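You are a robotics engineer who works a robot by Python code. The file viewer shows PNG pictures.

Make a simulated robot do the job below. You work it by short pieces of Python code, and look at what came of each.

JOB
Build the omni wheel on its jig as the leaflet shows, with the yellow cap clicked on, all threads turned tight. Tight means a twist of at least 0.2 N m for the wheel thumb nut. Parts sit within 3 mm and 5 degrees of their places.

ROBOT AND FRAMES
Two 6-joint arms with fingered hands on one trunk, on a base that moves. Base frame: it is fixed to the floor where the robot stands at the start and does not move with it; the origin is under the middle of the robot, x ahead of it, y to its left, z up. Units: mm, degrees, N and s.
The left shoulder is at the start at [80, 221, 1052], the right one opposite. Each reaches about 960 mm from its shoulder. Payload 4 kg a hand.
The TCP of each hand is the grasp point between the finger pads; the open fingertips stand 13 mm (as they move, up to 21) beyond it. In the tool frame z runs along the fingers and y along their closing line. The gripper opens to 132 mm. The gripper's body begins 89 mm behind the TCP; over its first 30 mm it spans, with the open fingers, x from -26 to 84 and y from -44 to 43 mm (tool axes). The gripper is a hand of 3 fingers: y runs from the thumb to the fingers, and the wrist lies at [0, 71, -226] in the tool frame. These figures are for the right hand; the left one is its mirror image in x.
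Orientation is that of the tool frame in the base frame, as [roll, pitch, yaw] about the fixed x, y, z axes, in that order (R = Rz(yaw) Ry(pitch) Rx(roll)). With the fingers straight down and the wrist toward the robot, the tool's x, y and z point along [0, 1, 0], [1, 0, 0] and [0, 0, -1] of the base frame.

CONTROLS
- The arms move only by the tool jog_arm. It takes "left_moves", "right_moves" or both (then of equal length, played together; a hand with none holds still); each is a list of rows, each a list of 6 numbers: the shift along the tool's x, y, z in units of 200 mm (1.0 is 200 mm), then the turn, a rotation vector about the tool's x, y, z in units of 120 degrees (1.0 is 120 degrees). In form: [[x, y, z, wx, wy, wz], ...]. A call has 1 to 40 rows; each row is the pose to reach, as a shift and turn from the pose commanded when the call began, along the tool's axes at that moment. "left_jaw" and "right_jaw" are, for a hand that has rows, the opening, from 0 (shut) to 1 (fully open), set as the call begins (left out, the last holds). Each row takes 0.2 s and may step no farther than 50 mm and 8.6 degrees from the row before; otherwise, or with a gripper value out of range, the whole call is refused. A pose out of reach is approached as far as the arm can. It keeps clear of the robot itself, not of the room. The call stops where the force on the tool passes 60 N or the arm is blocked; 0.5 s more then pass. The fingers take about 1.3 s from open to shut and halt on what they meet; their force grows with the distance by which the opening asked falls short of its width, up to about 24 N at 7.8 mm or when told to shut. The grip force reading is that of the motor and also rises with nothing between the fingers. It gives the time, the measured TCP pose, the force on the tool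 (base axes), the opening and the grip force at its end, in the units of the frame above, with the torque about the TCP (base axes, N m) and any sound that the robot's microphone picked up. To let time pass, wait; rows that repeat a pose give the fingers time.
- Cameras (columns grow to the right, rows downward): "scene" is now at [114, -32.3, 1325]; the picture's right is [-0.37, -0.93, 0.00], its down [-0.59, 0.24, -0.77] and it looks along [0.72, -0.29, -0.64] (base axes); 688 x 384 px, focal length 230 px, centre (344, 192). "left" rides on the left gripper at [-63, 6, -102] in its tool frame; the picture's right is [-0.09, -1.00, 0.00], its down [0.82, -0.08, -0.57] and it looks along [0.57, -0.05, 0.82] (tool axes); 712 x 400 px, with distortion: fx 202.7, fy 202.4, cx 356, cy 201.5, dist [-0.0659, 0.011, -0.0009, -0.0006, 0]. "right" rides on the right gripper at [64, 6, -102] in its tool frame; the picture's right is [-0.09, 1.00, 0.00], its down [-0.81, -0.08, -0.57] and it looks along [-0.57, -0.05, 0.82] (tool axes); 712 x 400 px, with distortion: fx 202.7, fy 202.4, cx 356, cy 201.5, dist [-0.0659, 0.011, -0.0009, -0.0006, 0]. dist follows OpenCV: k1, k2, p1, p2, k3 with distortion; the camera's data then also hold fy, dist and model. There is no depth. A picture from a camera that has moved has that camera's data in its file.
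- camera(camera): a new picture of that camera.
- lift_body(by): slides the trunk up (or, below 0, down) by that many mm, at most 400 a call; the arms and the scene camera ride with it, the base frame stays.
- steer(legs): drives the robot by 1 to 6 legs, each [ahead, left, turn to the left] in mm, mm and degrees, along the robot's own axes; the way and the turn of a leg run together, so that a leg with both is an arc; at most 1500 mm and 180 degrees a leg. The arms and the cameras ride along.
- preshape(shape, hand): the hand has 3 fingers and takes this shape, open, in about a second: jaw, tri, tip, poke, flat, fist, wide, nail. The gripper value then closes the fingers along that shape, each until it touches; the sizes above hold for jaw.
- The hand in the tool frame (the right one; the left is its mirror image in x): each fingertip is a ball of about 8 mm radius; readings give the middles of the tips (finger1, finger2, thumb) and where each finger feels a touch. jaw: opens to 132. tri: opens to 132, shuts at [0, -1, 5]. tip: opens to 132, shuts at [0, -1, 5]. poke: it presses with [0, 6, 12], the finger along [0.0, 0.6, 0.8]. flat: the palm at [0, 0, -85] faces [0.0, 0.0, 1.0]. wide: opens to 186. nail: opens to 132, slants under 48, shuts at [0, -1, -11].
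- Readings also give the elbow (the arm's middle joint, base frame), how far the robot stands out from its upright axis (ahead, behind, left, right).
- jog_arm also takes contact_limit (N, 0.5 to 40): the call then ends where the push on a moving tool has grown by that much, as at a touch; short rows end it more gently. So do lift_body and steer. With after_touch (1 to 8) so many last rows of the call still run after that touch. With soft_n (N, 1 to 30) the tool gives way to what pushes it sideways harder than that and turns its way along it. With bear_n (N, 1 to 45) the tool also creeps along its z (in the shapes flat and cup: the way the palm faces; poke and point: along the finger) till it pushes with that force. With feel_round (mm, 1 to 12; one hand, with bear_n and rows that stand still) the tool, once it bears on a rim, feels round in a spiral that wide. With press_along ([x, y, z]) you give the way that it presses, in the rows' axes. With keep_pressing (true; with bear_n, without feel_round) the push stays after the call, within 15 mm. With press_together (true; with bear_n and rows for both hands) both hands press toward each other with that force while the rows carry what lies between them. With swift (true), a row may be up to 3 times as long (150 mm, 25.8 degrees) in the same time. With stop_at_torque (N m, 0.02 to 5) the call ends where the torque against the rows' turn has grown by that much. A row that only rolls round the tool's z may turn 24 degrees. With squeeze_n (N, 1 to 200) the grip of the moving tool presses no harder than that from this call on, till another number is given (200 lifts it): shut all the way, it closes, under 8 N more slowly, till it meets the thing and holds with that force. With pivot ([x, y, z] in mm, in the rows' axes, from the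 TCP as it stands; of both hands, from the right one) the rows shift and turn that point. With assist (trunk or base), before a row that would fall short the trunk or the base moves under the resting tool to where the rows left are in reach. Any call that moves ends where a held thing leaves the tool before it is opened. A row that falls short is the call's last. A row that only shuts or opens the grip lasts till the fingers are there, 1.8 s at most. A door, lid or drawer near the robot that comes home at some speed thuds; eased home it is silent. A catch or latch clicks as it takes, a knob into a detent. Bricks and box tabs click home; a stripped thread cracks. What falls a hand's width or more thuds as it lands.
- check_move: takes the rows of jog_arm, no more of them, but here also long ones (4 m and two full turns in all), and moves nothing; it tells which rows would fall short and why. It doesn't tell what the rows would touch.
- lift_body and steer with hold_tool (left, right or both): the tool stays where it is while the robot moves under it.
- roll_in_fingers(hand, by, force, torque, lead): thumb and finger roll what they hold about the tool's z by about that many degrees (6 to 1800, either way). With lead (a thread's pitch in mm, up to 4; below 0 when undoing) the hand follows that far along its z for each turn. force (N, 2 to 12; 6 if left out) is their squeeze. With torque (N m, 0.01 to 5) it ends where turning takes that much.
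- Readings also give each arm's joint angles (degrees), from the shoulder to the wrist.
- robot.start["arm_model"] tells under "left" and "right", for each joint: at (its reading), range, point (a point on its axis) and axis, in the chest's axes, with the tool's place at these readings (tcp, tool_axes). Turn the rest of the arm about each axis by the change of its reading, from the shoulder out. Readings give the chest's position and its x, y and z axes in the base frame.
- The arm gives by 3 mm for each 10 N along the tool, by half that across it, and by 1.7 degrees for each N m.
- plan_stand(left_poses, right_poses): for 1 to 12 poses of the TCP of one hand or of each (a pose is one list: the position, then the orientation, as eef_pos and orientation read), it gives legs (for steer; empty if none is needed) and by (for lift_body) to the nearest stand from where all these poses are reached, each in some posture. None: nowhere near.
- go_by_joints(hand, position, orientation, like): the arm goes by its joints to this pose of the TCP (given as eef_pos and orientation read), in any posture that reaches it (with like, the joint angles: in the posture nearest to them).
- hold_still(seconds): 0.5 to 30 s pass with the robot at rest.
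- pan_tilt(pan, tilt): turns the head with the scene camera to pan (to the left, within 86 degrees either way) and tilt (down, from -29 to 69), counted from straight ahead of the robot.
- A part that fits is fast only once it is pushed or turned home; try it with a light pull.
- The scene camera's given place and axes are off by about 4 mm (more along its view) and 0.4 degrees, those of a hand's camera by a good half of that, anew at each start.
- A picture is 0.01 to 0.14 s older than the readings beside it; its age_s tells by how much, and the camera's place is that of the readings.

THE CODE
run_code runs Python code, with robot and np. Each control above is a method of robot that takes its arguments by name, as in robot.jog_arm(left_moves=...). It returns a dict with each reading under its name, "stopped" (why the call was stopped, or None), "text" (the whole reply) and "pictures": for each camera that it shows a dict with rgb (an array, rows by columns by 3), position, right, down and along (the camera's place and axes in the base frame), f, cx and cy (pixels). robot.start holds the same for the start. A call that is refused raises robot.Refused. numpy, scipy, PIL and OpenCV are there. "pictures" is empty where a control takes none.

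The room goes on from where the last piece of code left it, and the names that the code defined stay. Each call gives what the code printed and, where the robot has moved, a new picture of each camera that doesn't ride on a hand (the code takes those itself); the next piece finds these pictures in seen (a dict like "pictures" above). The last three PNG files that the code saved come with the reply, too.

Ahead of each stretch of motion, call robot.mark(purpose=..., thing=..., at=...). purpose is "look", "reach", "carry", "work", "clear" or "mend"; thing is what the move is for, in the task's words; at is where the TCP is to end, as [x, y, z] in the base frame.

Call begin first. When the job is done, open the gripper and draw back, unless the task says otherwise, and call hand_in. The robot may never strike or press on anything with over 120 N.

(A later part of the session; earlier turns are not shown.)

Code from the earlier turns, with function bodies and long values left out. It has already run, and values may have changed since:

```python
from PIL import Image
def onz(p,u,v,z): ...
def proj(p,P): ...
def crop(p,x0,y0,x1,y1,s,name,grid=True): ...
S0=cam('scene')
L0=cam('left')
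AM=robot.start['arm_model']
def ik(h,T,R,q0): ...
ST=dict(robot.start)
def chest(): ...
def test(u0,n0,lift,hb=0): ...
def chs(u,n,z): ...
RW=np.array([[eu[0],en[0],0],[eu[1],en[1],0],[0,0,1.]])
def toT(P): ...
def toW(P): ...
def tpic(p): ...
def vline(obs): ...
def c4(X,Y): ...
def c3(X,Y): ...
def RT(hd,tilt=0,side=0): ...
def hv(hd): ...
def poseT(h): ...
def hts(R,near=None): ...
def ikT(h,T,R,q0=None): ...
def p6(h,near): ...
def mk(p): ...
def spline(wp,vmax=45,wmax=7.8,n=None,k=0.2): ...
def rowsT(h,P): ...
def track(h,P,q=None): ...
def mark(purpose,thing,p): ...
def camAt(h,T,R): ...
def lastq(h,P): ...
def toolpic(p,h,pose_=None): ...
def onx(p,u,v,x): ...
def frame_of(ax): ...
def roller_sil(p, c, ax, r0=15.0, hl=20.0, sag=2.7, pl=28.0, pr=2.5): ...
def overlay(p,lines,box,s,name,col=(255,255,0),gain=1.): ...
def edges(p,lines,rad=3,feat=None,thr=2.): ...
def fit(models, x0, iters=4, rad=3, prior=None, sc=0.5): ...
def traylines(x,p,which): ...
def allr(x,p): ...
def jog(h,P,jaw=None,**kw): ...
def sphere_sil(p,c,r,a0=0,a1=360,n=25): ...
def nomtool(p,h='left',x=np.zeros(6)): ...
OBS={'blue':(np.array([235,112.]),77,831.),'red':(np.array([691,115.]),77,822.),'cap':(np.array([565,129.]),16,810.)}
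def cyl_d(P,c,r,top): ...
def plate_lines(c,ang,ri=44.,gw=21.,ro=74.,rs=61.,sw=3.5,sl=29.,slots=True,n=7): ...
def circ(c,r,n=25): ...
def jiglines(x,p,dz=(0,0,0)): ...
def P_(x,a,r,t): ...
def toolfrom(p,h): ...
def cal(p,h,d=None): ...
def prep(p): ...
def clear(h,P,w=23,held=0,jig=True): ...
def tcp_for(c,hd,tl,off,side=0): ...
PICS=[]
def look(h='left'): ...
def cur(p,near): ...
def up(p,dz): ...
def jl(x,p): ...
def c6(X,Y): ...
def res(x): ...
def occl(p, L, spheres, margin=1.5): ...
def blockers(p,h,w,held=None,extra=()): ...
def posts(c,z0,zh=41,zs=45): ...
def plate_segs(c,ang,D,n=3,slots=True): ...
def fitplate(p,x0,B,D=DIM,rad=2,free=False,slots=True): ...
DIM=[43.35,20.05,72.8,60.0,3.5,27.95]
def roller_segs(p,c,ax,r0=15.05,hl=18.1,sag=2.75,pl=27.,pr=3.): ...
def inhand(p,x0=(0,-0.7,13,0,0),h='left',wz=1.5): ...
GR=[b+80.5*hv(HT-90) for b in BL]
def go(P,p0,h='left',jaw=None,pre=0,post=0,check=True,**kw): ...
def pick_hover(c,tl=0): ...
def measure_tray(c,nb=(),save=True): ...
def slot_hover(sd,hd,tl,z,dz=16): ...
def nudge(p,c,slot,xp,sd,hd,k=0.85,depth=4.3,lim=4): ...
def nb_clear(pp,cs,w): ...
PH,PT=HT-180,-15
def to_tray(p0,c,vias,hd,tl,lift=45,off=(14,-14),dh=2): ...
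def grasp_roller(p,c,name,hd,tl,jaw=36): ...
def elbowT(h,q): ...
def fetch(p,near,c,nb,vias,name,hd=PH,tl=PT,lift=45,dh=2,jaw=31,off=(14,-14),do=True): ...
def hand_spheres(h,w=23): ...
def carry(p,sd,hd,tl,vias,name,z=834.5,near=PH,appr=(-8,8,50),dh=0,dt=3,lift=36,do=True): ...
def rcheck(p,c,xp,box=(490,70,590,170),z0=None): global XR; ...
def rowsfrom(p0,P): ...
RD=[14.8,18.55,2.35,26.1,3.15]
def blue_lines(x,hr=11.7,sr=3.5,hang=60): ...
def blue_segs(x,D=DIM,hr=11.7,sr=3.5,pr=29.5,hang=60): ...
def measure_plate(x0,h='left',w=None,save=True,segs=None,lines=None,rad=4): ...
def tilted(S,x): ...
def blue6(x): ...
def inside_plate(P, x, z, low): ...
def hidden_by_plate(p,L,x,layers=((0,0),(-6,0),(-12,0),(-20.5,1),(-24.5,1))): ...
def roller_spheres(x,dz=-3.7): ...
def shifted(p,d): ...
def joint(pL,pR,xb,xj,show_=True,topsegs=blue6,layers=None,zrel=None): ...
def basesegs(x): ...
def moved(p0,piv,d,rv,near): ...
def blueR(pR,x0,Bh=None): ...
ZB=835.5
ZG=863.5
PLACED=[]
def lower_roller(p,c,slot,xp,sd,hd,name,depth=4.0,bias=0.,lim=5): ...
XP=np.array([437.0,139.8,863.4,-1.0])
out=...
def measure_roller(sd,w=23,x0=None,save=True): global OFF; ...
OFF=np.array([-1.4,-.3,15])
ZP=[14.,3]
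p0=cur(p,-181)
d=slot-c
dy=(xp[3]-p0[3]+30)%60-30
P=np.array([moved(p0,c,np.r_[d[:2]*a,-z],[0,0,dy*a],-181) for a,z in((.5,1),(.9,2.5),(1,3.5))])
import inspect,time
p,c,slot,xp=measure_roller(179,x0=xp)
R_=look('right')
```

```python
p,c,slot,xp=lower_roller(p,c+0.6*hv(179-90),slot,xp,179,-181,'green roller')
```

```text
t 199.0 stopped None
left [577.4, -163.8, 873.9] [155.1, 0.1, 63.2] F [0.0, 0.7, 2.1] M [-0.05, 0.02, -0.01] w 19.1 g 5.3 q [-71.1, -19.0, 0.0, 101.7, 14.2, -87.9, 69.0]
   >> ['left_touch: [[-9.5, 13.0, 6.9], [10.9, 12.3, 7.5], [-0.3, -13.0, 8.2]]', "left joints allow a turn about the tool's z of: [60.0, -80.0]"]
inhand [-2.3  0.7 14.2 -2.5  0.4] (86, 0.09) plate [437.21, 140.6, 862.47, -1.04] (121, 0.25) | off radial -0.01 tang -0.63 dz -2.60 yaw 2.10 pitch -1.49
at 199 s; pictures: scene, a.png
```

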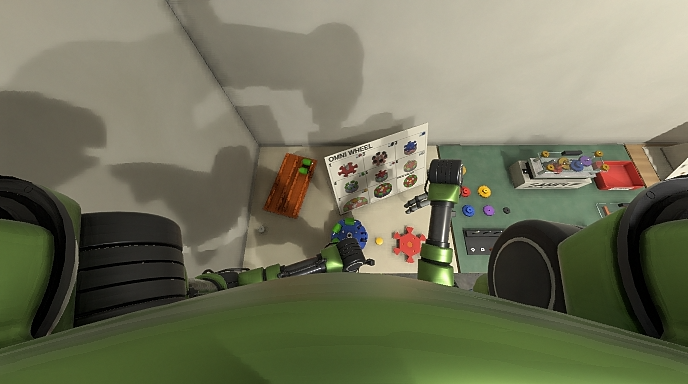

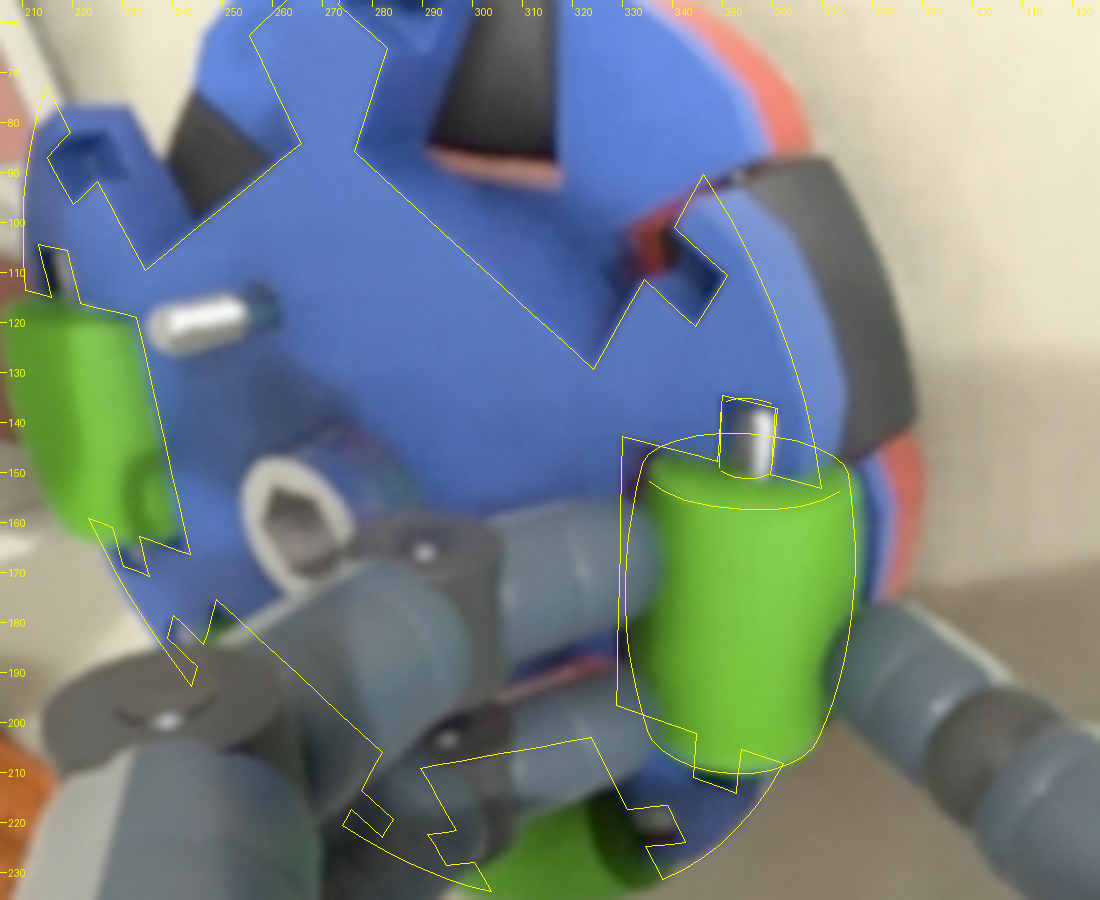

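```python
print(np.round(GR,1))
print(OBS)
o=fetch(p,-181,GR[4],[GR[5]],[[360,140,915,-186,-22,0],[275,290,902,-192,-17,0]],'green roller',lift=30,jaw=32,do=False)
```

```text
[[177.1 265.6 819.6]
 [189.9 311.8 819.6]
 [202.7 358.1 819.6]
 [215.5 404.4 819.6]
 [228.3 450.6 819.6]
 [241.1 496.9 819.6]]
{'red': (array([691., 115.]), 77, 822.0), 'cap': (array([565., 129.]), 16, 810.0), 'wheel': (array([438. , 138.8]), 42, 863.0)}
14 {'leaf': (24.6, 8), 'wheel': (36.8, 0), 'hub': (37.2, 0), 'stud': (35.9, 0)} ik 0.0 elbow u 104 q [ -70.6  -23.6    0.    50.5   -5.  -112.3  -11.4] [ -3.6  23.    0.  111.9  14.3 -89.8  68.9]
[[ 434.4   74.   886.  -181.   -24.9    0.1  -70.6  -19.2    0.   103.7   14.3  -89.8   68.9]
 [ 427.4   79.4  907.5 -181.4  -24.7    0.1  -68.6  -20.5    0.   108.3   14.3  -93.7   67.4]
 [ 396.3  104.9  912.9 -183.5  -23.5    0.   -58.6  -22.9    0.   111.    13.7  -97.5   55.8]
 [ 366.6  132.6  914.9 -185.5  -22.3    0.   -47.5  -23.6    0.   111.9   12.1 -101.4   43.1]
 [ 341.3  164.3  914.3 -187.3  -21.     0.   -36.7  -22.     0.   110.7    9.6 -105.3   30.6]
 [ 318.9  198.1  911.9 -189.   -19.7    0.   -27.5  -18.7    0.   108.     6.7 -108.5   19.6]
 [ 299.   233.3  908.3 -190.5  -18.5    0.   -20.3  -14.3    0.   103.8    3.9 -110.8   10.7]
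 [ 282.3  270.1  904.2 -191.6  -17.4    0.   -15.1   -9.     0.    98.5    1.5 -112.1    3.9]
 [ 269.8  308.6  900.3 -192.2  -16.6    0.   -11.5   -3.2    0.    92.    -0.2 -112.3   -0.7]
 [ 262.   348.3  897.  -192.5  -16.     0.    -9.3    3.2    0.    84.4   -1.4 -111.7   -3.4]
 [ 255.3  388.2  892.9 -192.8  -15.4    0.    -7.6    9.9    0.    75.3   -2.2 -109.8   -5.4]
 [ 245.4  426.6  884.9 -193.3  -15.     0.    -5.8   17.     0.    64.2   -3.2 -106.1   -7.6]
 [ 233.7  443.7  869.1 -194.5  -15.     0.    -4.3   21.1    0.    55.4   -4.3 -101.2  -10.1]
 [ 227.7  448.4  857.8 -195.5  -15.     0.    -3.6   23.     0.    50.5   -5.   -98.   -11.4]]
at 199 s; pictures: none, as the robot has not moved
```

```python
PLACED.append(179);ZP=[12.7,3]
out=fetch(p,-181,GR[4],[GR[5]],[[360,140,915,-186,-22,0],[275,290,902,-192,-17,0]],'green roller',lift=30,jaw=32)
```

```text
14 {'leaf': (24.6, 8), 'wheel': (36.8, 0), 'hub': (37.2, 0), 'stud': (35.9, 0)} ik 0.0 elbow u 104 q [ -70.6  -23.6    0.    50.5   -5.  -112.3  -11.4] [ -3.6  23.    0.  111.9  14.3 -89.8  68.9]
t 203.3 stopped None
left [1005.1, -140.0, 860.4] [165.0, 0.0, 48.6] F [0.6, 0.7, 0.2] M [0.02, 0.01, -0.01] w 31.8 g 0.1 q [-3.7, 22.0, 0.0, 52.8, -5.1, -99.2, -11.7]
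   >> ["left joints allow a turn about the tool's z of: [150.0, -180.0]"]
tray shift [-1.24, 3.03, 1.0, 2.61] (79, 0.41) in tool [ 2.8 -6.5 38.5]
at 203 s; pictures: scene, a.png, b.png
```

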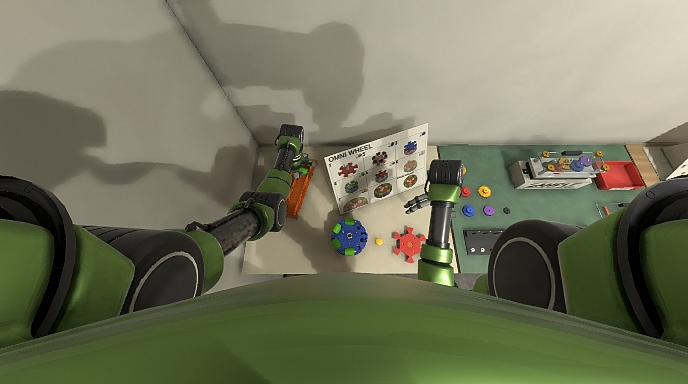

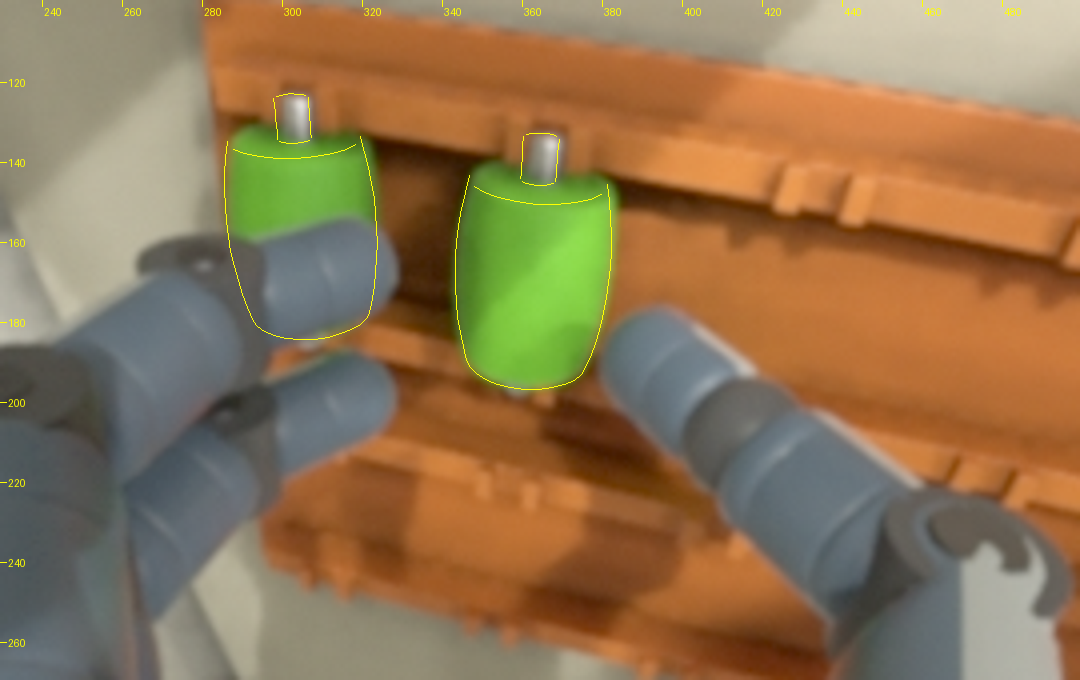

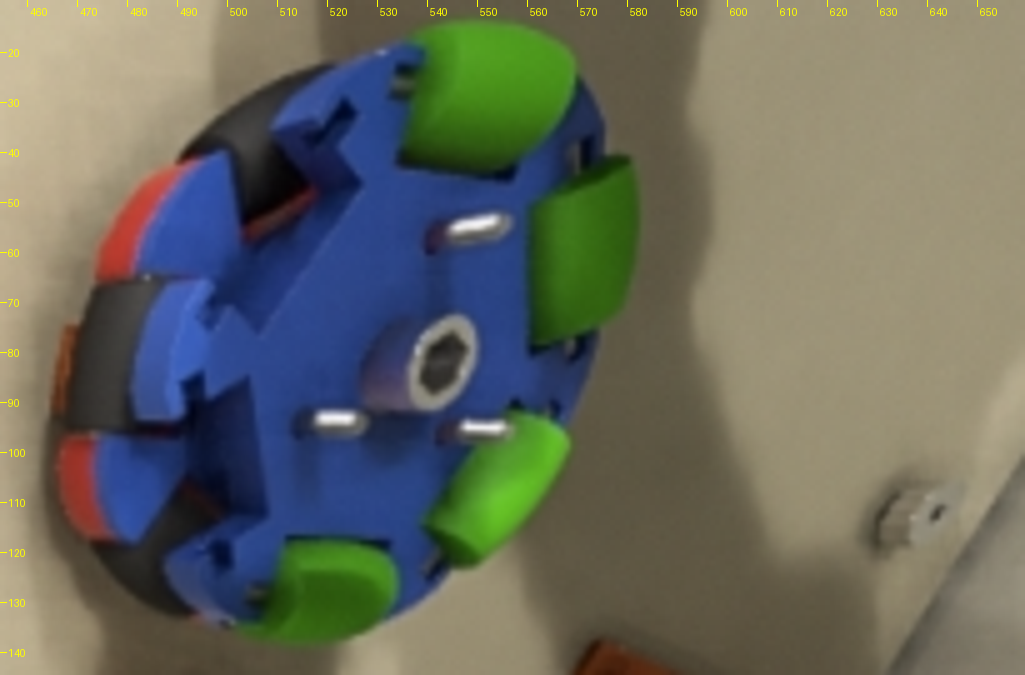

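```python
sh=out[1]-GR[4]
o2=measure_tray(out[1],[GR[5]+sh])
print(o2[1]-GR[4])
```

```text
tray shift [0.17, -0.04, 0.39, 2.43] (76, 0.37) in tool [ 2.6 -6.4 38.2]
[-1.1  3.   1.4]
at 203 s; pictures: a.png
```

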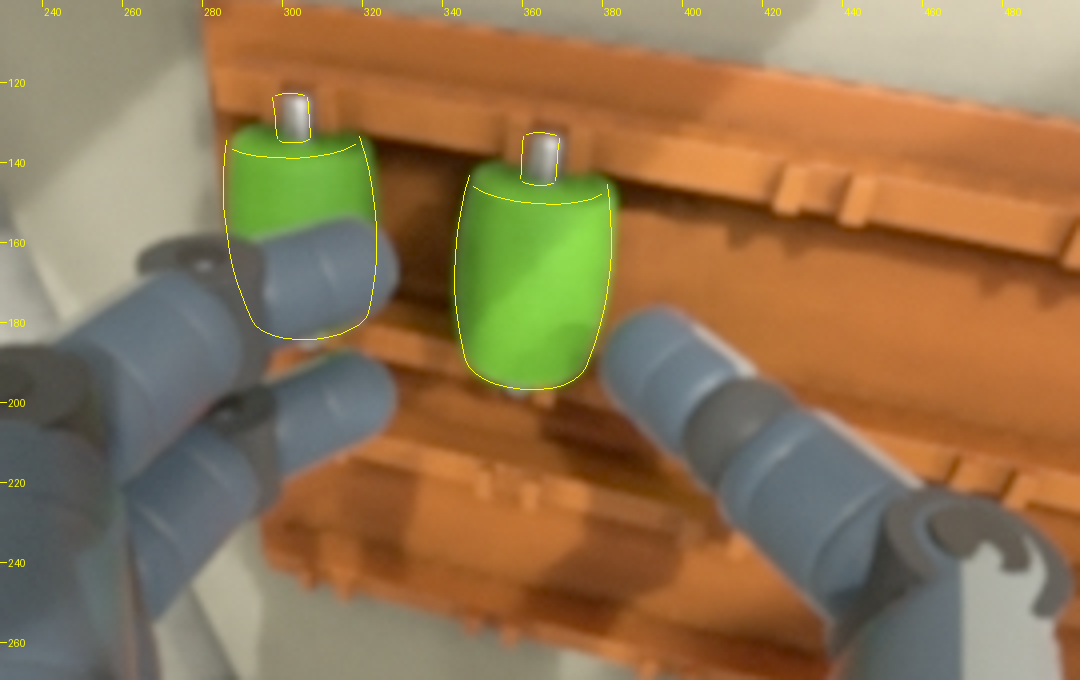

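```python
p,x=grasp_roller(out[0],out[1],'green roller',PH,PT,jaw=36);OFF=x[:3].copy()
o=carry(p,-121,-121,-24,[[275,335,905,-178,-17,0],[365,215,925,-150,-21,0]],'green roller',z=ZG,near=PH,appr=(-14,8,42),dh=-7,dt=1,do=False)
```

```text
t 205.2 stopped None
left [1006.9, -138.7, 831.3] [165.1, 0.0, 48.9] F [-0.4, 0.1, 0.3] M [0.0, 0.01, -0.02] w 35.6 g 0.0 q [-3.4, 25.3, 0.0, 42.5, -5.0, -92.4, -10.9]
   >> ["left joints allow a turn about the tool's z of: [150.0, -180.0]"]
t 206.7 stopped None
left [1007.0, -138.7, 831.7] [164.8, -0.1, 49.0] F [-1.5, 0.7, 0.2] M [0.01, -0.03, 0.02] w 22.1 g 9.4 q [-3.4, 25.0, 0.0, 43.2, -5.0, -92.4, -10.9]
   >> ['left_mean force: [-0.5, 0.21, -0.07]', 'left_touch: [[-10.1, 14.1, 6.7], [10.1, 12.8, 7.4], [-0.4, -13.6, 6.7]]', 'right_mean force: [-0.01, 0.07, -0.01]', "left joints allow a turn about the tool's z of: [150.0, -180.0]"]
inhand [0.06, 0.47, 12.84, -0.48, 0.59] (74, 0.27)
15 {'leaf': (19.5, 2), 'wheel': (22.6, 11), 'hub': (32.7, 8), 'stud': (26.4, 8)} ik 0.0 elbow u 165 q [ -67.4  -13.2    0.    46.3   -5.1 -111.8  -11.4] [ -3.4  24.3   0.  106.4  18.3 -78.4 124.9] seat {'cap': (58.4, 0), 'wheel': (4.8, 0), 'hub': (22.9, 0), 'stud': (16.5, 0)}
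[[ 225.9  449.4  846.2 -195.3  -15.1   -0.1   -3.4   24.3    0.    46.3   -5.1  -95.1  -11.1]
 [ 226.5  447.9  873.3 -195.1  -15.1   -0.1   -3.5   21.5    0.    55.7   -5.  -101.6  -11.4]
 [ 239.9  413.5  889.9 -190.2  -15.6   -0.1   -5.2   13.9    0.    69.6   -2.2 -107.8   -5.1]
 [ 255.4  376.2  897.6 -184.8  -16.2   -0.    -7.7    7.3    0.    79.6    1.3 -110.7    3.2]
 [ 272.6  339.5  904.1 -178.8  -16.9   -0.   -10.9    1.4    0.    87.7    5.1 -111.8   13.1]
 [ 293.3  304.8  911.1 -171.8  -17.9    0.   -15.4   -3.8    0.    94.5    9.4 -111.    25.5]
 [ 315.3  273.9  916.5 -164.4  -19.     0.   -21.    -7.8    0.    99.5   13.1 -108.4   39. ]
 [ 338.9  244.5  921.  -157.1  -20.1    0.   -27.7  -10.8    0.   103.    15.8 -104.6   53.1]
 [ 365.7  214.3  925.1 -149.8  -21.     0.   -35.8  -12.7    0.   105.4   17.6 -100.2   68. ]
 [ 394.5  185.2  928.8 -144.1  -21.6    0.   -44.2  -13.2    0.   106.4   18.3  -96.2   81.7]
 [ 424.8  157.5  932.1 -139.1  -22.     0.   -52.4  -12.3    0.   106.1   18.1  -92.6   94.4]
 [ 456.2  131.1  934.9 -133.8  -22.4    0.   -60.   -10.3    0.   104.8   16.9  -89.5  106.9]
 [ 483.   111.7  933.  -126.6  -23.2    0.   -65.5   -7.4    0.   101.7   14.7  -86.1  119.1]
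 [ 490.7  107.1  907.5 -122.7  -23.7    0.   -67.    -5.9    0.    95.9   13.6  -81.   123.3]
 [ 493.3  106.   894.  -121.   -24.     0.   -67.4   -5.2    0.    92.9   13.1  -78.4  124.9]]
at 207 s; pictures: scene, a.png
```

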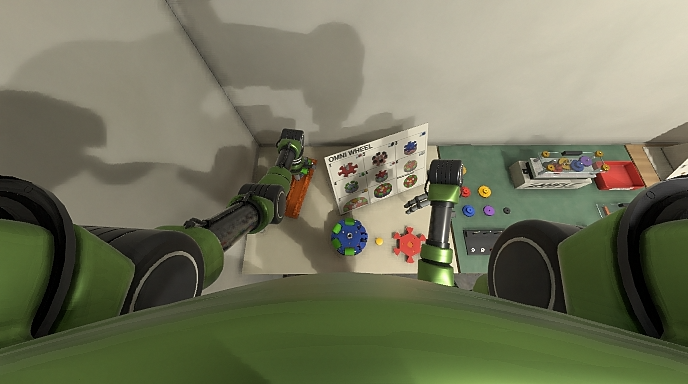

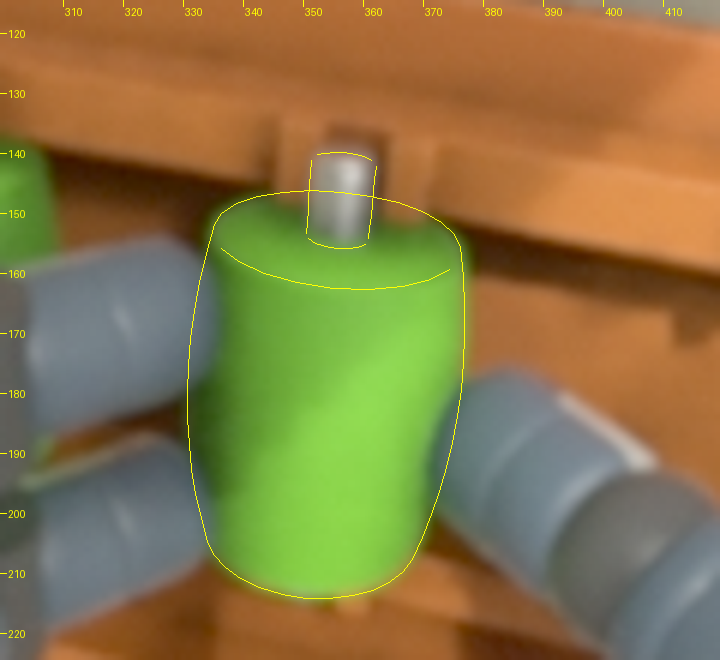

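```python
out=carry(p,-121,-121,-24,[[275,335,905,-178,-17,0],[365,215,923,-150,-21,0]],'green roller',z=ZG,near=PH,appr=(-20,13,28),dh=-7,dt=1)
```

```text
15 {'leaf': (17.9, 2), 'wheel': (19.2, 11), 'hub': (20.9, 9), 'stud': (18.2, 9)} ik 0.0 elbow u 164 q [ -67.4  -13.1    0.    46.2   -5.1 -111.7  -11.5] [ -3.4  24.4   0.  105.4  18.2 -78.4 124.9] seat {'cap': (58.4, 0), 'wheel': (4.8, 0), 'hub': (22.9, 0), 'stud': (16.5, 0)}
t 210.4 stopped None
left [583.0, -230.7, 894.4] [156.1, -0.1, 123.4] F [0.0, 0.0, -0.4] M [0.01, -0.05, 0.02] w 21.7 g 10.1 q [-67.6, -5.3, 0.0, 93.2, 13.1, -78.5, 125.2]
   >> ['left_touch: [[-9.2, 14.1, 7.2], [10.0, 12.9, 7.3], [0.3, -12.9, 6.2]]', "left joints allow a turn about the tool's z of: [60.0, -40.0]"]
stands out [408.0, 290.0, 314.0, 376.0] [ 202.9  -38.3 1179. ]
inhand [-0.6  0.7 12.9 -0.4  1.3] (95, 0.1) plate [436.29, 138.76, 862.85, -1.06] (110, 0.25) | off radial -1.01 tang -2.23 dz 18.80 yaw -0.06 pitch -1.26
at 210 s; pictures: scene, a.png
```

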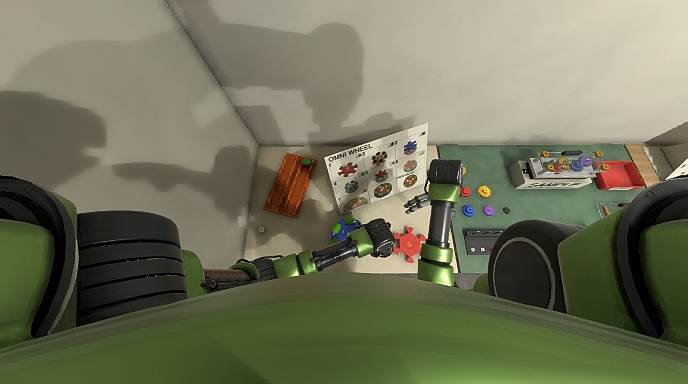

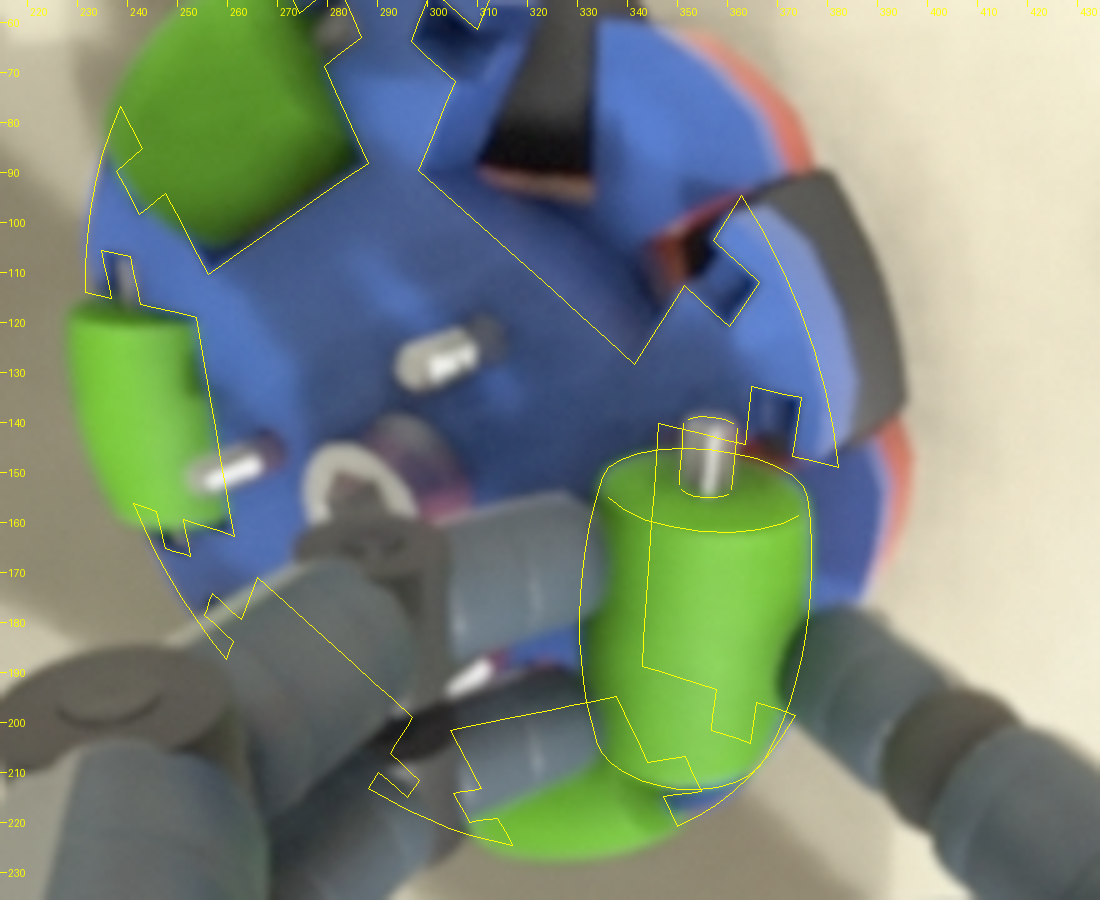

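```python
p,c,slot,xp=out
p,c,slot,xp=lower_roller(p,c+0.55*hv(-121-90),slot,xp,-121,-121,'green roller')
```

```text
t 212.3 stopped None
left [580.5, -230.6, 871.4] [156.1, 0.0, 123.2] F [0.4, 0.2, 2.9] M [-0.04, -0.03, -0.02] w 21.7 g 10.3 q [-67.9, -4.7, 0.0, 88.8, 13.3, -74.6, 124.5]
   >> ['left_touch: [[-9.8, 14.4, 7.3], [10.5, 13.0, 7.4], [0.8, -13.3, 7.2]]', "left joints allow a turn about the tool's z of: [70.0, -40.0]"]
inhand [-0.3  0.6 12.9 -0.4  1. ] (89, 0.15) plate [437.58, 139.62, 862.61, -1.06] (122, 0.23) | off radial 0.20 tang -0.44 dz -3.99 yaw 0.08 pitch -1.12
at 212 s; pictures: scene, a.png
```

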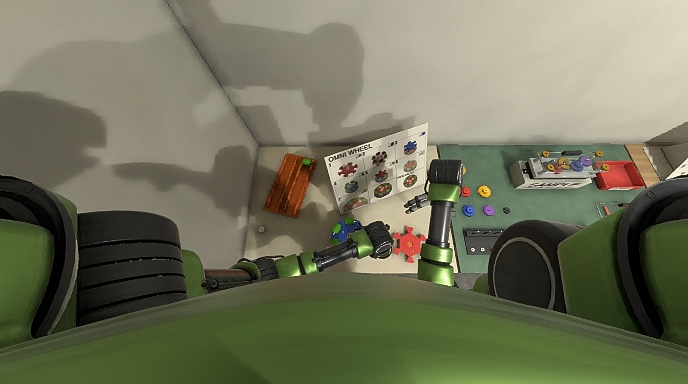

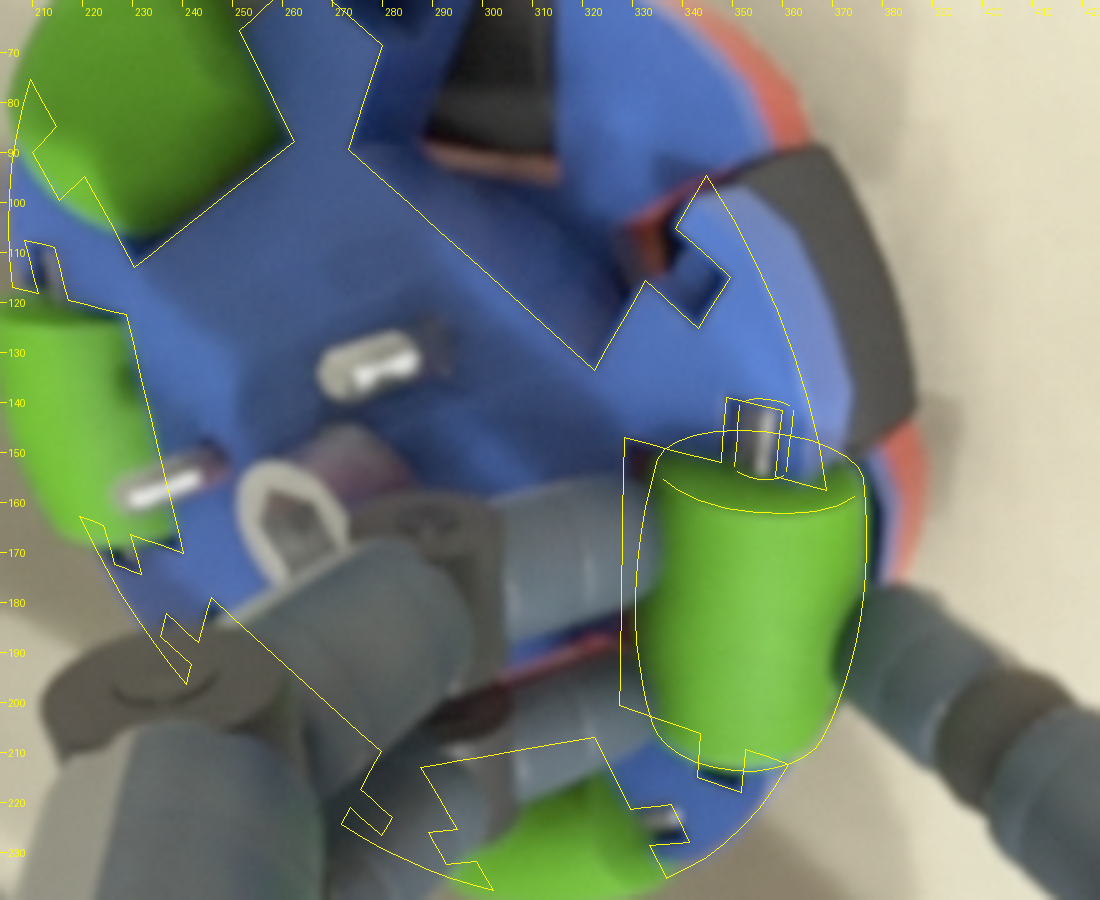

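```python
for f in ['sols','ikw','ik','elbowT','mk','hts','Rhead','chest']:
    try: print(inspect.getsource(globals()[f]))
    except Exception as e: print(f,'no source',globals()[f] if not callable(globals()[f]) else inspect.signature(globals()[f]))
print({h:[j['range'] for j in AM[h]['joints']] if 'joints' in AM[h] else AM[h] for h in ['left','right']})
print({k:v for k,v in ST.items()})
```

```text
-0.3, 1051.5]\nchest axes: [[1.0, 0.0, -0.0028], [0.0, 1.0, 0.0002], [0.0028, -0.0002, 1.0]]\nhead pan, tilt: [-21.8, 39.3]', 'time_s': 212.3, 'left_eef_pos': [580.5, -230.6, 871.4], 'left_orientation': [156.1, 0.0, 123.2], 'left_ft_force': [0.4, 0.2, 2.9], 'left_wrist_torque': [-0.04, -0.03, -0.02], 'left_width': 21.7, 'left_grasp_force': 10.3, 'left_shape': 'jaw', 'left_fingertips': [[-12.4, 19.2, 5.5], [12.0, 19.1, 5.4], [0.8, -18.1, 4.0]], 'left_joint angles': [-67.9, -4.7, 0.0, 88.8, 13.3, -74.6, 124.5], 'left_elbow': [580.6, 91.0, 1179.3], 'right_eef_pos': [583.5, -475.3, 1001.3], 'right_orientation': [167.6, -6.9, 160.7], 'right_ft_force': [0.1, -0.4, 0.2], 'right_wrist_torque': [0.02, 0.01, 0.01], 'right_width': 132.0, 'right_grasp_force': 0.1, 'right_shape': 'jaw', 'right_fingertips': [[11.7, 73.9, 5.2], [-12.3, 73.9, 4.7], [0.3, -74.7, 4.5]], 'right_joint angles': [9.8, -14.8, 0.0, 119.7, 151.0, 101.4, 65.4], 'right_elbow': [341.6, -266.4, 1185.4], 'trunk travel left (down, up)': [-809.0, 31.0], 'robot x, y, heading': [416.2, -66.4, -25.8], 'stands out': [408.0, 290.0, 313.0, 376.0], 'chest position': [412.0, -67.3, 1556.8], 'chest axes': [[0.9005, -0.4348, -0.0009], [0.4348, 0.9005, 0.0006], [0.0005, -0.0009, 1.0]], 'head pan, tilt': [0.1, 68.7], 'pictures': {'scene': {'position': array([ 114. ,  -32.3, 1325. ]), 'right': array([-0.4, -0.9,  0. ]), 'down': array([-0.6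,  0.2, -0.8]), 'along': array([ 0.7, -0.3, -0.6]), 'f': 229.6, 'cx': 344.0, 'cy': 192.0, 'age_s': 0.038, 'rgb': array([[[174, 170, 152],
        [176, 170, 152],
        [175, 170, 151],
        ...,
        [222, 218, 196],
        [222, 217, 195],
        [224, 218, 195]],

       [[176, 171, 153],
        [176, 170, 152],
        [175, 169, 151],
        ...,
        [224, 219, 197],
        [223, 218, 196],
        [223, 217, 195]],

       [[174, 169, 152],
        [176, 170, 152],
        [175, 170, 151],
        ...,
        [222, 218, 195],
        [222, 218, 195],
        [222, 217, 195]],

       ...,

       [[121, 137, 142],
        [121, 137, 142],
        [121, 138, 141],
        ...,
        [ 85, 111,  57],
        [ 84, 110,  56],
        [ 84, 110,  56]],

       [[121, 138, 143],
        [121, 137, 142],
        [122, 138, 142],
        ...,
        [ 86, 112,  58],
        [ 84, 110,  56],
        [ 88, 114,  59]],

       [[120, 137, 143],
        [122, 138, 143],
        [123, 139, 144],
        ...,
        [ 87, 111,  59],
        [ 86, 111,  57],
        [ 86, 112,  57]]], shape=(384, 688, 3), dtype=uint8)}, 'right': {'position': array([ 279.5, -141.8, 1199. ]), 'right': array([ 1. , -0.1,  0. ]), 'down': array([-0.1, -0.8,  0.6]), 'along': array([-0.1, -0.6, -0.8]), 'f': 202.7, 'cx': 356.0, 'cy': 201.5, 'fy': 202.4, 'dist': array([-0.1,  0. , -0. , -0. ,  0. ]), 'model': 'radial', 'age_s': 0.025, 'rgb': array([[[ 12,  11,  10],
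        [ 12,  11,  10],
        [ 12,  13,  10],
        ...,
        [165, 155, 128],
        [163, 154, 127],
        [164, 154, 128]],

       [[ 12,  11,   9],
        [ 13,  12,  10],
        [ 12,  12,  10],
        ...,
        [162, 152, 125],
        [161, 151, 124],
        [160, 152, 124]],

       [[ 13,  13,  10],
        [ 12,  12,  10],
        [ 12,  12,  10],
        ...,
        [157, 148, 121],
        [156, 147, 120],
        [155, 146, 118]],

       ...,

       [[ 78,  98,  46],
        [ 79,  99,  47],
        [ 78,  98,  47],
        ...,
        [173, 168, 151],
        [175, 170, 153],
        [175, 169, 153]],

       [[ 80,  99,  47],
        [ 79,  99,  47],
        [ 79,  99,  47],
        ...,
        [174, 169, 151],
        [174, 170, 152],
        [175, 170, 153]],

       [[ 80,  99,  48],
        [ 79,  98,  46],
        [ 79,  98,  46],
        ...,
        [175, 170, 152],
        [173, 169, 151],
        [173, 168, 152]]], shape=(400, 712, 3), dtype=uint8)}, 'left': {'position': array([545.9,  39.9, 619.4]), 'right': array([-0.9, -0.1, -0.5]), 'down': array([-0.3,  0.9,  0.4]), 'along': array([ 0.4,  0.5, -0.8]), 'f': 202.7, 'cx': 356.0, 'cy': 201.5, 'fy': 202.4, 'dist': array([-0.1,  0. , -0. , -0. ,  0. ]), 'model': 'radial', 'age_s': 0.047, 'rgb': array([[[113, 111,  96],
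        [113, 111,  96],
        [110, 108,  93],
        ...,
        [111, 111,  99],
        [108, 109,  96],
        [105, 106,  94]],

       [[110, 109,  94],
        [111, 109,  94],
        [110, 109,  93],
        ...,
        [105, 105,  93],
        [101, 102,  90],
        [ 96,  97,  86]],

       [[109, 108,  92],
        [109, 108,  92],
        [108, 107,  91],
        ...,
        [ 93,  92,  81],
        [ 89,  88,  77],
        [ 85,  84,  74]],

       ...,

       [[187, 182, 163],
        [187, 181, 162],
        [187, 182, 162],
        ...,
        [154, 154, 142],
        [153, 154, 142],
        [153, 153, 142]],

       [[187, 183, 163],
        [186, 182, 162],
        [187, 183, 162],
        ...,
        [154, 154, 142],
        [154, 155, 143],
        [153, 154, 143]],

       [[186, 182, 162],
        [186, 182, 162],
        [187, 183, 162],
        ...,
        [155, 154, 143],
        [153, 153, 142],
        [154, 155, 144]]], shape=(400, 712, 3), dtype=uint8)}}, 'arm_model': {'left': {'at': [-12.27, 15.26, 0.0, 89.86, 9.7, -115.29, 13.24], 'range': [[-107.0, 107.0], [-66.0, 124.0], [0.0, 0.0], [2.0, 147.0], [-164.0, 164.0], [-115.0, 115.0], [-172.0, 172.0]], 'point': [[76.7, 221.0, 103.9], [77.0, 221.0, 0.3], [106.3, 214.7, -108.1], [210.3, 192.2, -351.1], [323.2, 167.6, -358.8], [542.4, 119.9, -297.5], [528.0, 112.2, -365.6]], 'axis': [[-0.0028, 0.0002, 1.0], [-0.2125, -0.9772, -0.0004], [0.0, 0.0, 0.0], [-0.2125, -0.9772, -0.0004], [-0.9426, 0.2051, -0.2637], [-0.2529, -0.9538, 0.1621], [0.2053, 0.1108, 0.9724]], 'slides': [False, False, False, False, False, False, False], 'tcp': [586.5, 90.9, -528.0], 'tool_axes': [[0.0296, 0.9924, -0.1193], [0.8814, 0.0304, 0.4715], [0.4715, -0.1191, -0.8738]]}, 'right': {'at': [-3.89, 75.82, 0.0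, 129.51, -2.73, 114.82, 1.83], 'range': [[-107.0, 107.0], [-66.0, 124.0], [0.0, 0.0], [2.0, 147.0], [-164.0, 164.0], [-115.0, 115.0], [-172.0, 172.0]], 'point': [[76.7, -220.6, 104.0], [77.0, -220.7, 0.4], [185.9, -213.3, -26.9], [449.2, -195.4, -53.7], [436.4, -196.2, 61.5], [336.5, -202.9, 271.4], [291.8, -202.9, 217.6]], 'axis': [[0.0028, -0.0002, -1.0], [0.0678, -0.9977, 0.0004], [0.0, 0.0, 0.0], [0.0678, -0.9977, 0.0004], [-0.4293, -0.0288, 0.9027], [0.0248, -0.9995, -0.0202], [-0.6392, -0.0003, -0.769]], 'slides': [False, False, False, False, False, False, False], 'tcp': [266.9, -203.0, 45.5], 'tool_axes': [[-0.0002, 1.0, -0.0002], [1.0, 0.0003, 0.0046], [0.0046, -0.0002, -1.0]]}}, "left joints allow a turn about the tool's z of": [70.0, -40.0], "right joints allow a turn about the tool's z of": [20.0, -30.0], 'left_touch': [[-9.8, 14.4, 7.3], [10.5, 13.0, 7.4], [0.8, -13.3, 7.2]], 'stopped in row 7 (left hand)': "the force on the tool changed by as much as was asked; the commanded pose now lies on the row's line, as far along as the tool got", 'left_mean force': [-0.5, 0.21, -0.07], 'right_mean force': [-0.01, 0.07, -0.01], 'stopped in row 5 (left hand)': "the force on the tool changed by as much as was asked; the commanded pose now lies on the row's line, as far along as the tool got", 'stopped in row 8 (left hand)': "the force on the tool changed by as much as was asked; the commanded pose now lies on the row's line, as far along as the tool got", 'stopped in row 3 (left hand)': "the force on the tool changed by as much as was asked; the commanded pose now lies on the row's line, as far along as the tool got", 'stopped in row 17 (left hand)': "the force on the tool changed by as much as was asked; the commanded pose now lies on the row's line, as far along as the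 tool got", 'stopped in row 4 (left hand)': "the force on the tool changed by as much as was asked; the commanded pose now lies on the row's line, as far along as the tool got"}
at 212 s; pictures: none, as the robot has not moved
```

```python
def feas(h,pos,hds,s=(0,0,0),tl=0,branch=None):
    ok=[];rg=np.array(AM[h]['range'])
    c,C=chest()
    for hd in hds:
        T,R=mk(np.r_[np.array(pos)-np.array(s),hd,tl,0])
        Tc=C.T@(toW(T)-c);Rc_=C.T@RW@R
        az=np.degrees(np.arctan2(Tc[1]-(221 if h=='left' else -221),Tc[0]-77))*(1 if h=='left' else -1)
        good=False
        for seed in ([[0,-80,0],[0,-80,120],[0,-80,-120]] if branch=='n' else [[150,90,60],[150,90,140]]):
            q,e=ik(h,Tc,Rc_,[az,0,0,90]+seed)
            m=np.minimum(q-rg[:,0],rg[:,1]-q)[[0,1,3,4,5,6]]
            if e<.5 and m.min()>2 and q[3]>20 and ((q[5]<0)==(branch=='n')): good=True;break
        if good: ok.append(hd)
    # ranges
    r=[];st=hds[1]-hds[0]
    for x in ok:
        if r and x-r[-1][1]==st: r[-1][1]=x
        else: r.append([x,x])
    return r
hds=list(range(-210,150,15))
t0=time.time()
for s in [(0,0,-40),(60,0,0),(60,0,-50),(120,0,-30)]:
    print('shift',s)
    print(' g6 pick',feas('left',(240,496,833),[-195,-194],s,-15,'n'),' slot-61',feas('left',(493,171,872),list(range(-70,-50,3)),s,-22,'n'),feas('left',(493,171,910),list(range(-70,-50,3)),s,-22,'n'))
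    for nm,pos in [('red',(691,115,820)),('jig',(437,139,880)),('nut2',(837,468,812)),('nut3',(838,333,812)),('cap',(565,129,812))]:
        print(' R',nm,feas('right',pos,hds,s,0,'f'))
    for nm,pos in [('nut1',(63,178,812)),('jig',(437,139,880))]:
        print(' L',nm,feas('left',pos,hds,s,0,'n'))
    print(time.time()-t0)
```

```text
shift (0, 0, -40)
 g6 pick [[-195, -194]]  slot-61 [[-70, -67]] [[-70, -67]]
 R red [[-150, -30]]
 R jig [[-60, 30]]
 R nut2 [[-90, -45]]
 R nut3 [[-165, -45]]
 R cap [[-105, 0]]
 L nut1 [[-210, -195], [-105, 15], [45, 135]]
 L jig [[-165, 60]]
18.11299419403076
shift (60, 0, 0)
 g6 pick []  slot-61 [[-70, -58]] [[-70, -61]]
 R red [[-135, -15]]
 R jig [[-60, 30]]
 R nut2 [[-75, -30]]
 R nut3 [[-165, -45]]
 R cap [[-105, 15]]
 L nut1 [[-210, 30], [60, 135]]
 L jig [[-165, -60], [-30, 75]]
34.919748306274414
shift (60, 0, -50)
 g6 pick [[-195, -194]]  slot-61 [[-70, -61]] [[-70, -61]]
 R red [[-120, -15]]
 R jig [[-45, 30]]
 R nut2 [[-105, -45]]
 R nut3 [[-165, -45]]
 R cap [[-90, 15]]
 L nut1 [[-210, -195], [-90, 30], [60, 135]]
 L jig [[-150, -60], [-30, 60]]
51.342007875442505
shift (120, 0, -30)
 g6 pick [[-195, -194]]  slot-61 [[-70, -52]] [[-70, -52]]
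 R red [[-105, 15]]
 R jig [[-60, 30]]
 R nut2 [[-90, -30]]
 R nut3 [[-150, -30]]
 R cap [[-90, 30]]
 L nut1 [[-210, -165], [-90, 30], [60, 135]]
 L jig [[-150, -45], [-15, 75]]
65.63349771499634
at 212 s; pictures: none, as the robot has not moved
```

```python
def big(p,name,s=2):
    rgb=p['rgb'];Image.fromarray(np.asarray(rgb).astype(np.uint8)).resize((int(rgb.shape[1]*s),int(rgb.shape[0]*s)),Image.BICUBIC).save(name)
big(S0,'a.png');big(L0,'b.png');big(look('right'),'c.png')
print(robot.start['stands out'],robot.start['robot x, y, heading'])
```

```text
[669.0, 290.0, 306.0, 297.0] [2.5, 0.7, 0.2]
at 212 s; pictures: a.png, b.png, c.png
```

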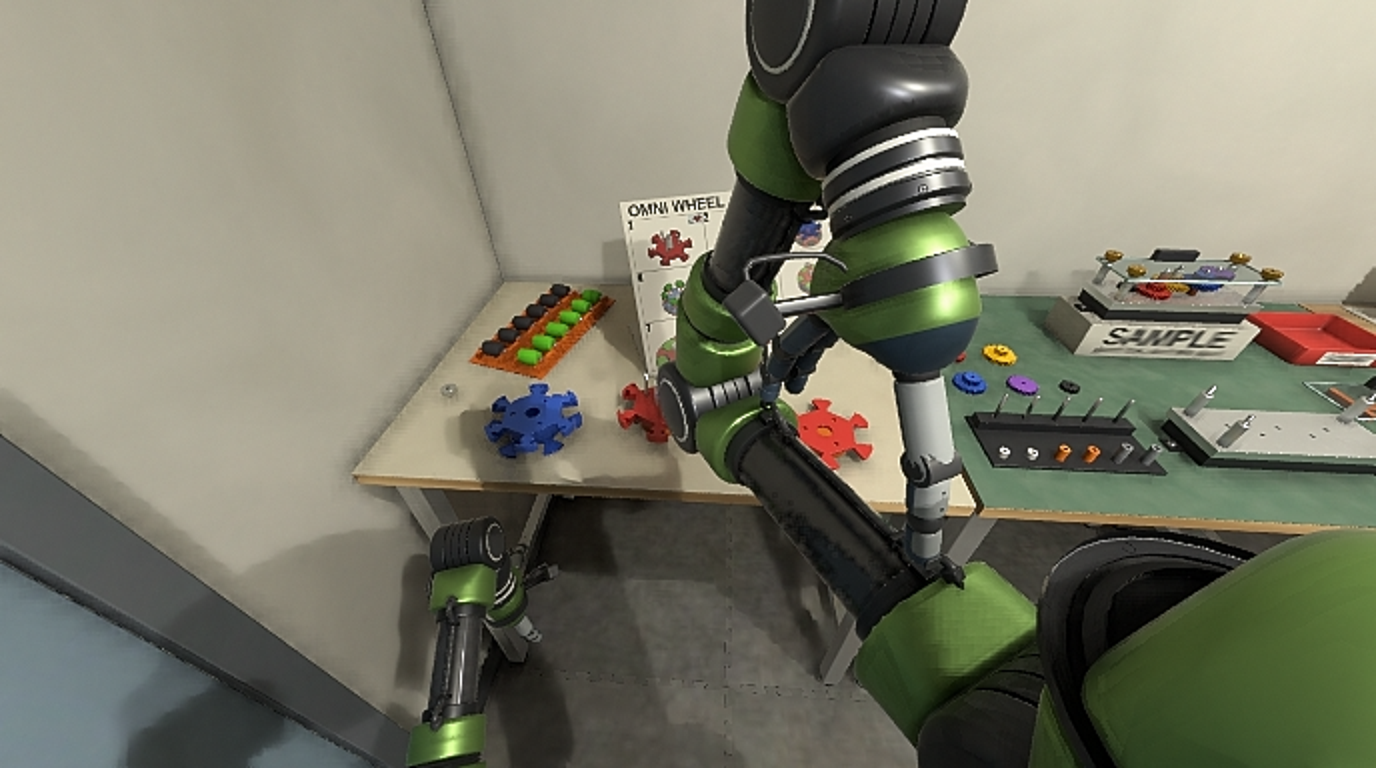

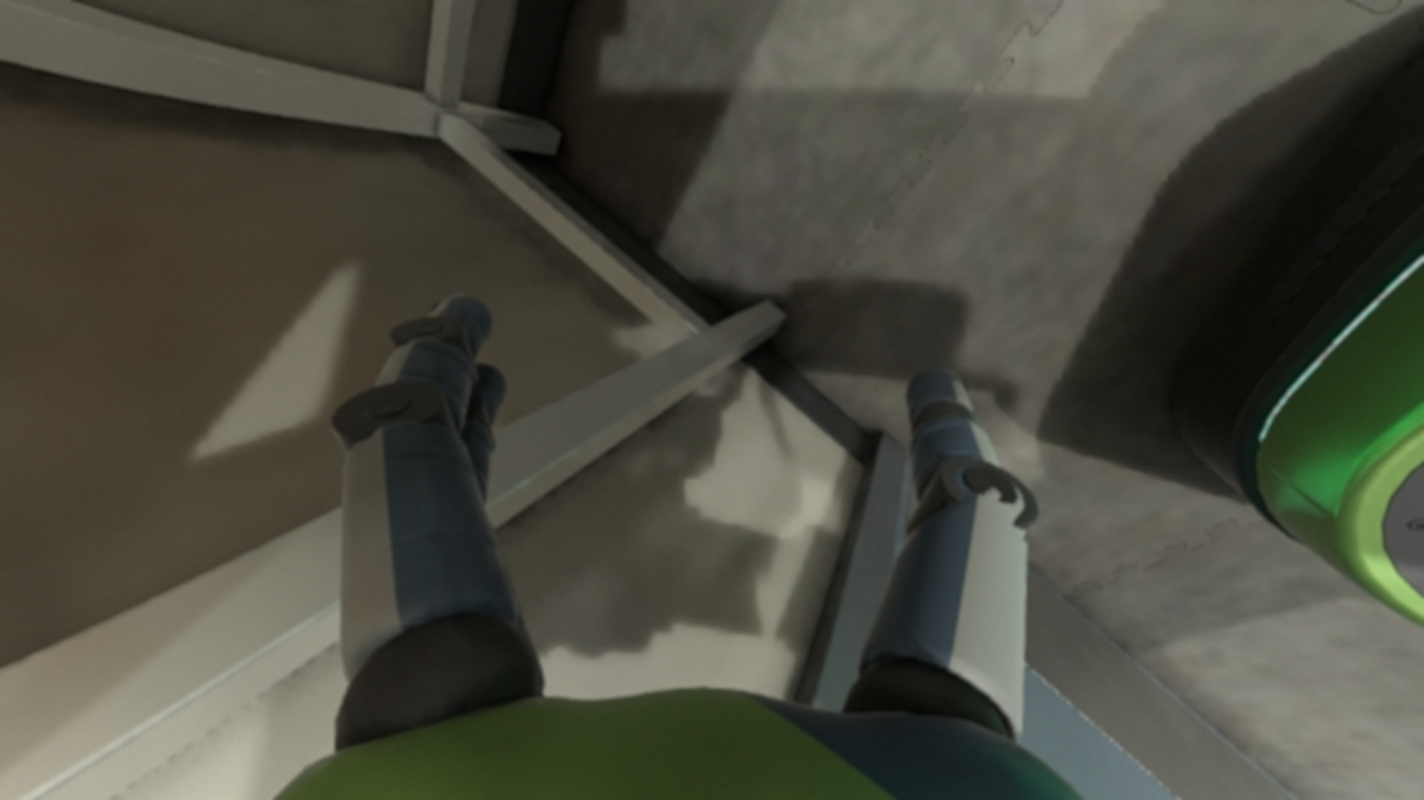

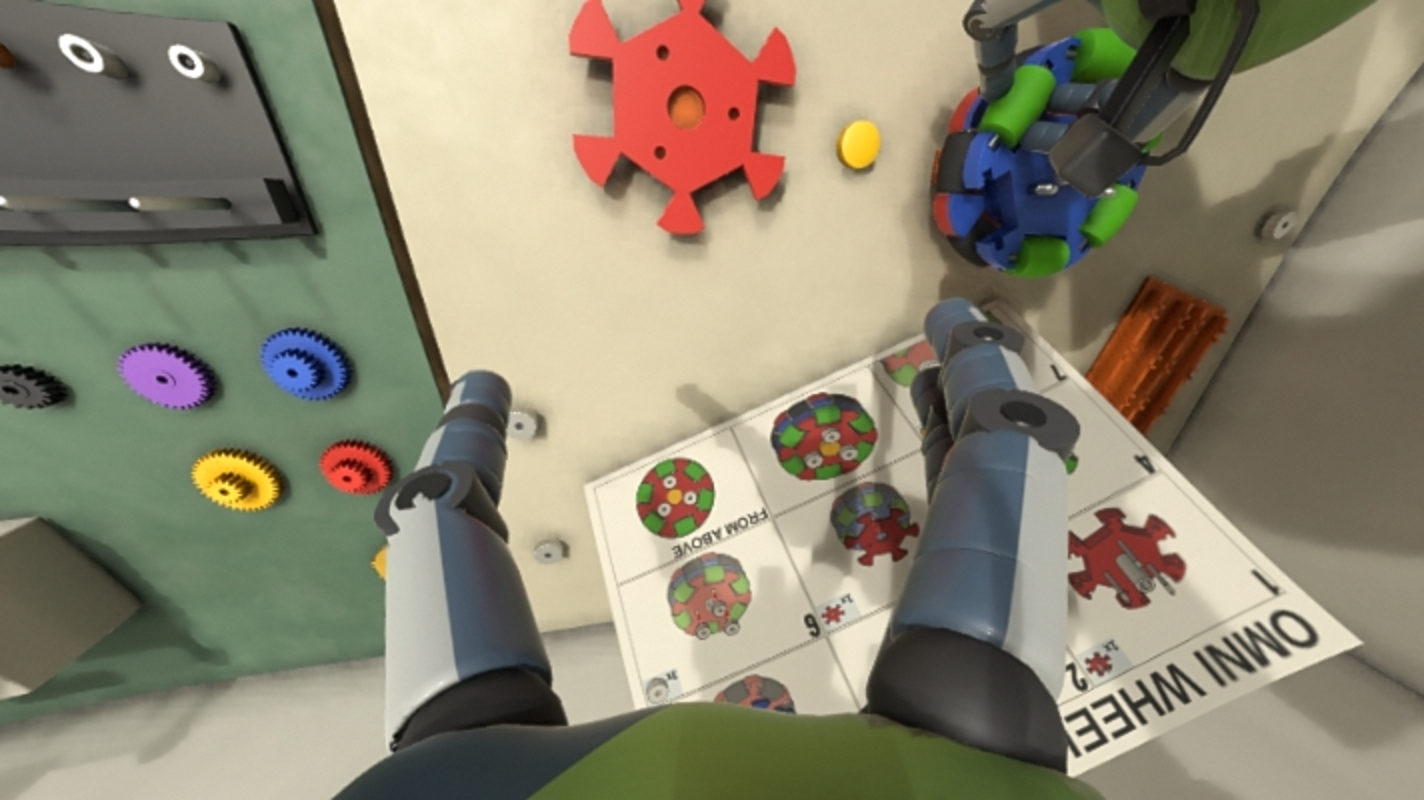

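```python
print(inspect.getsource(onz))
for uv in [(412,341),(419,343),(257,330)]:
    print('leg foot',onz(S0t,uv,0))
print('leg top',onz(S0t,(490,260),770),onz(S0t,(497,260),770))
# base outline in start frame (left hand camera at start)
for uv in [(586,195),(590,175),(606,150),(650,90),(700,45),(592,215),(610,245)]:
    print(uv,[onz(L0,uv,z).round() for z in (20,100,200)])
```

```text
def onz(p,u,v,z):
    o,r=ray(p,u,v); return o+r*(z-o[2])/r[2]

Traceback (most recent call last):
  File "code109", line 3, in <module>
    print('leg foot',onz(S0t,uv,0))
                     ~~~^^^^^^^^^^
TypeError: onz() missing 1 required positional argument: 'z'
at 212 s; pictures: none, as the robot has not moved
```

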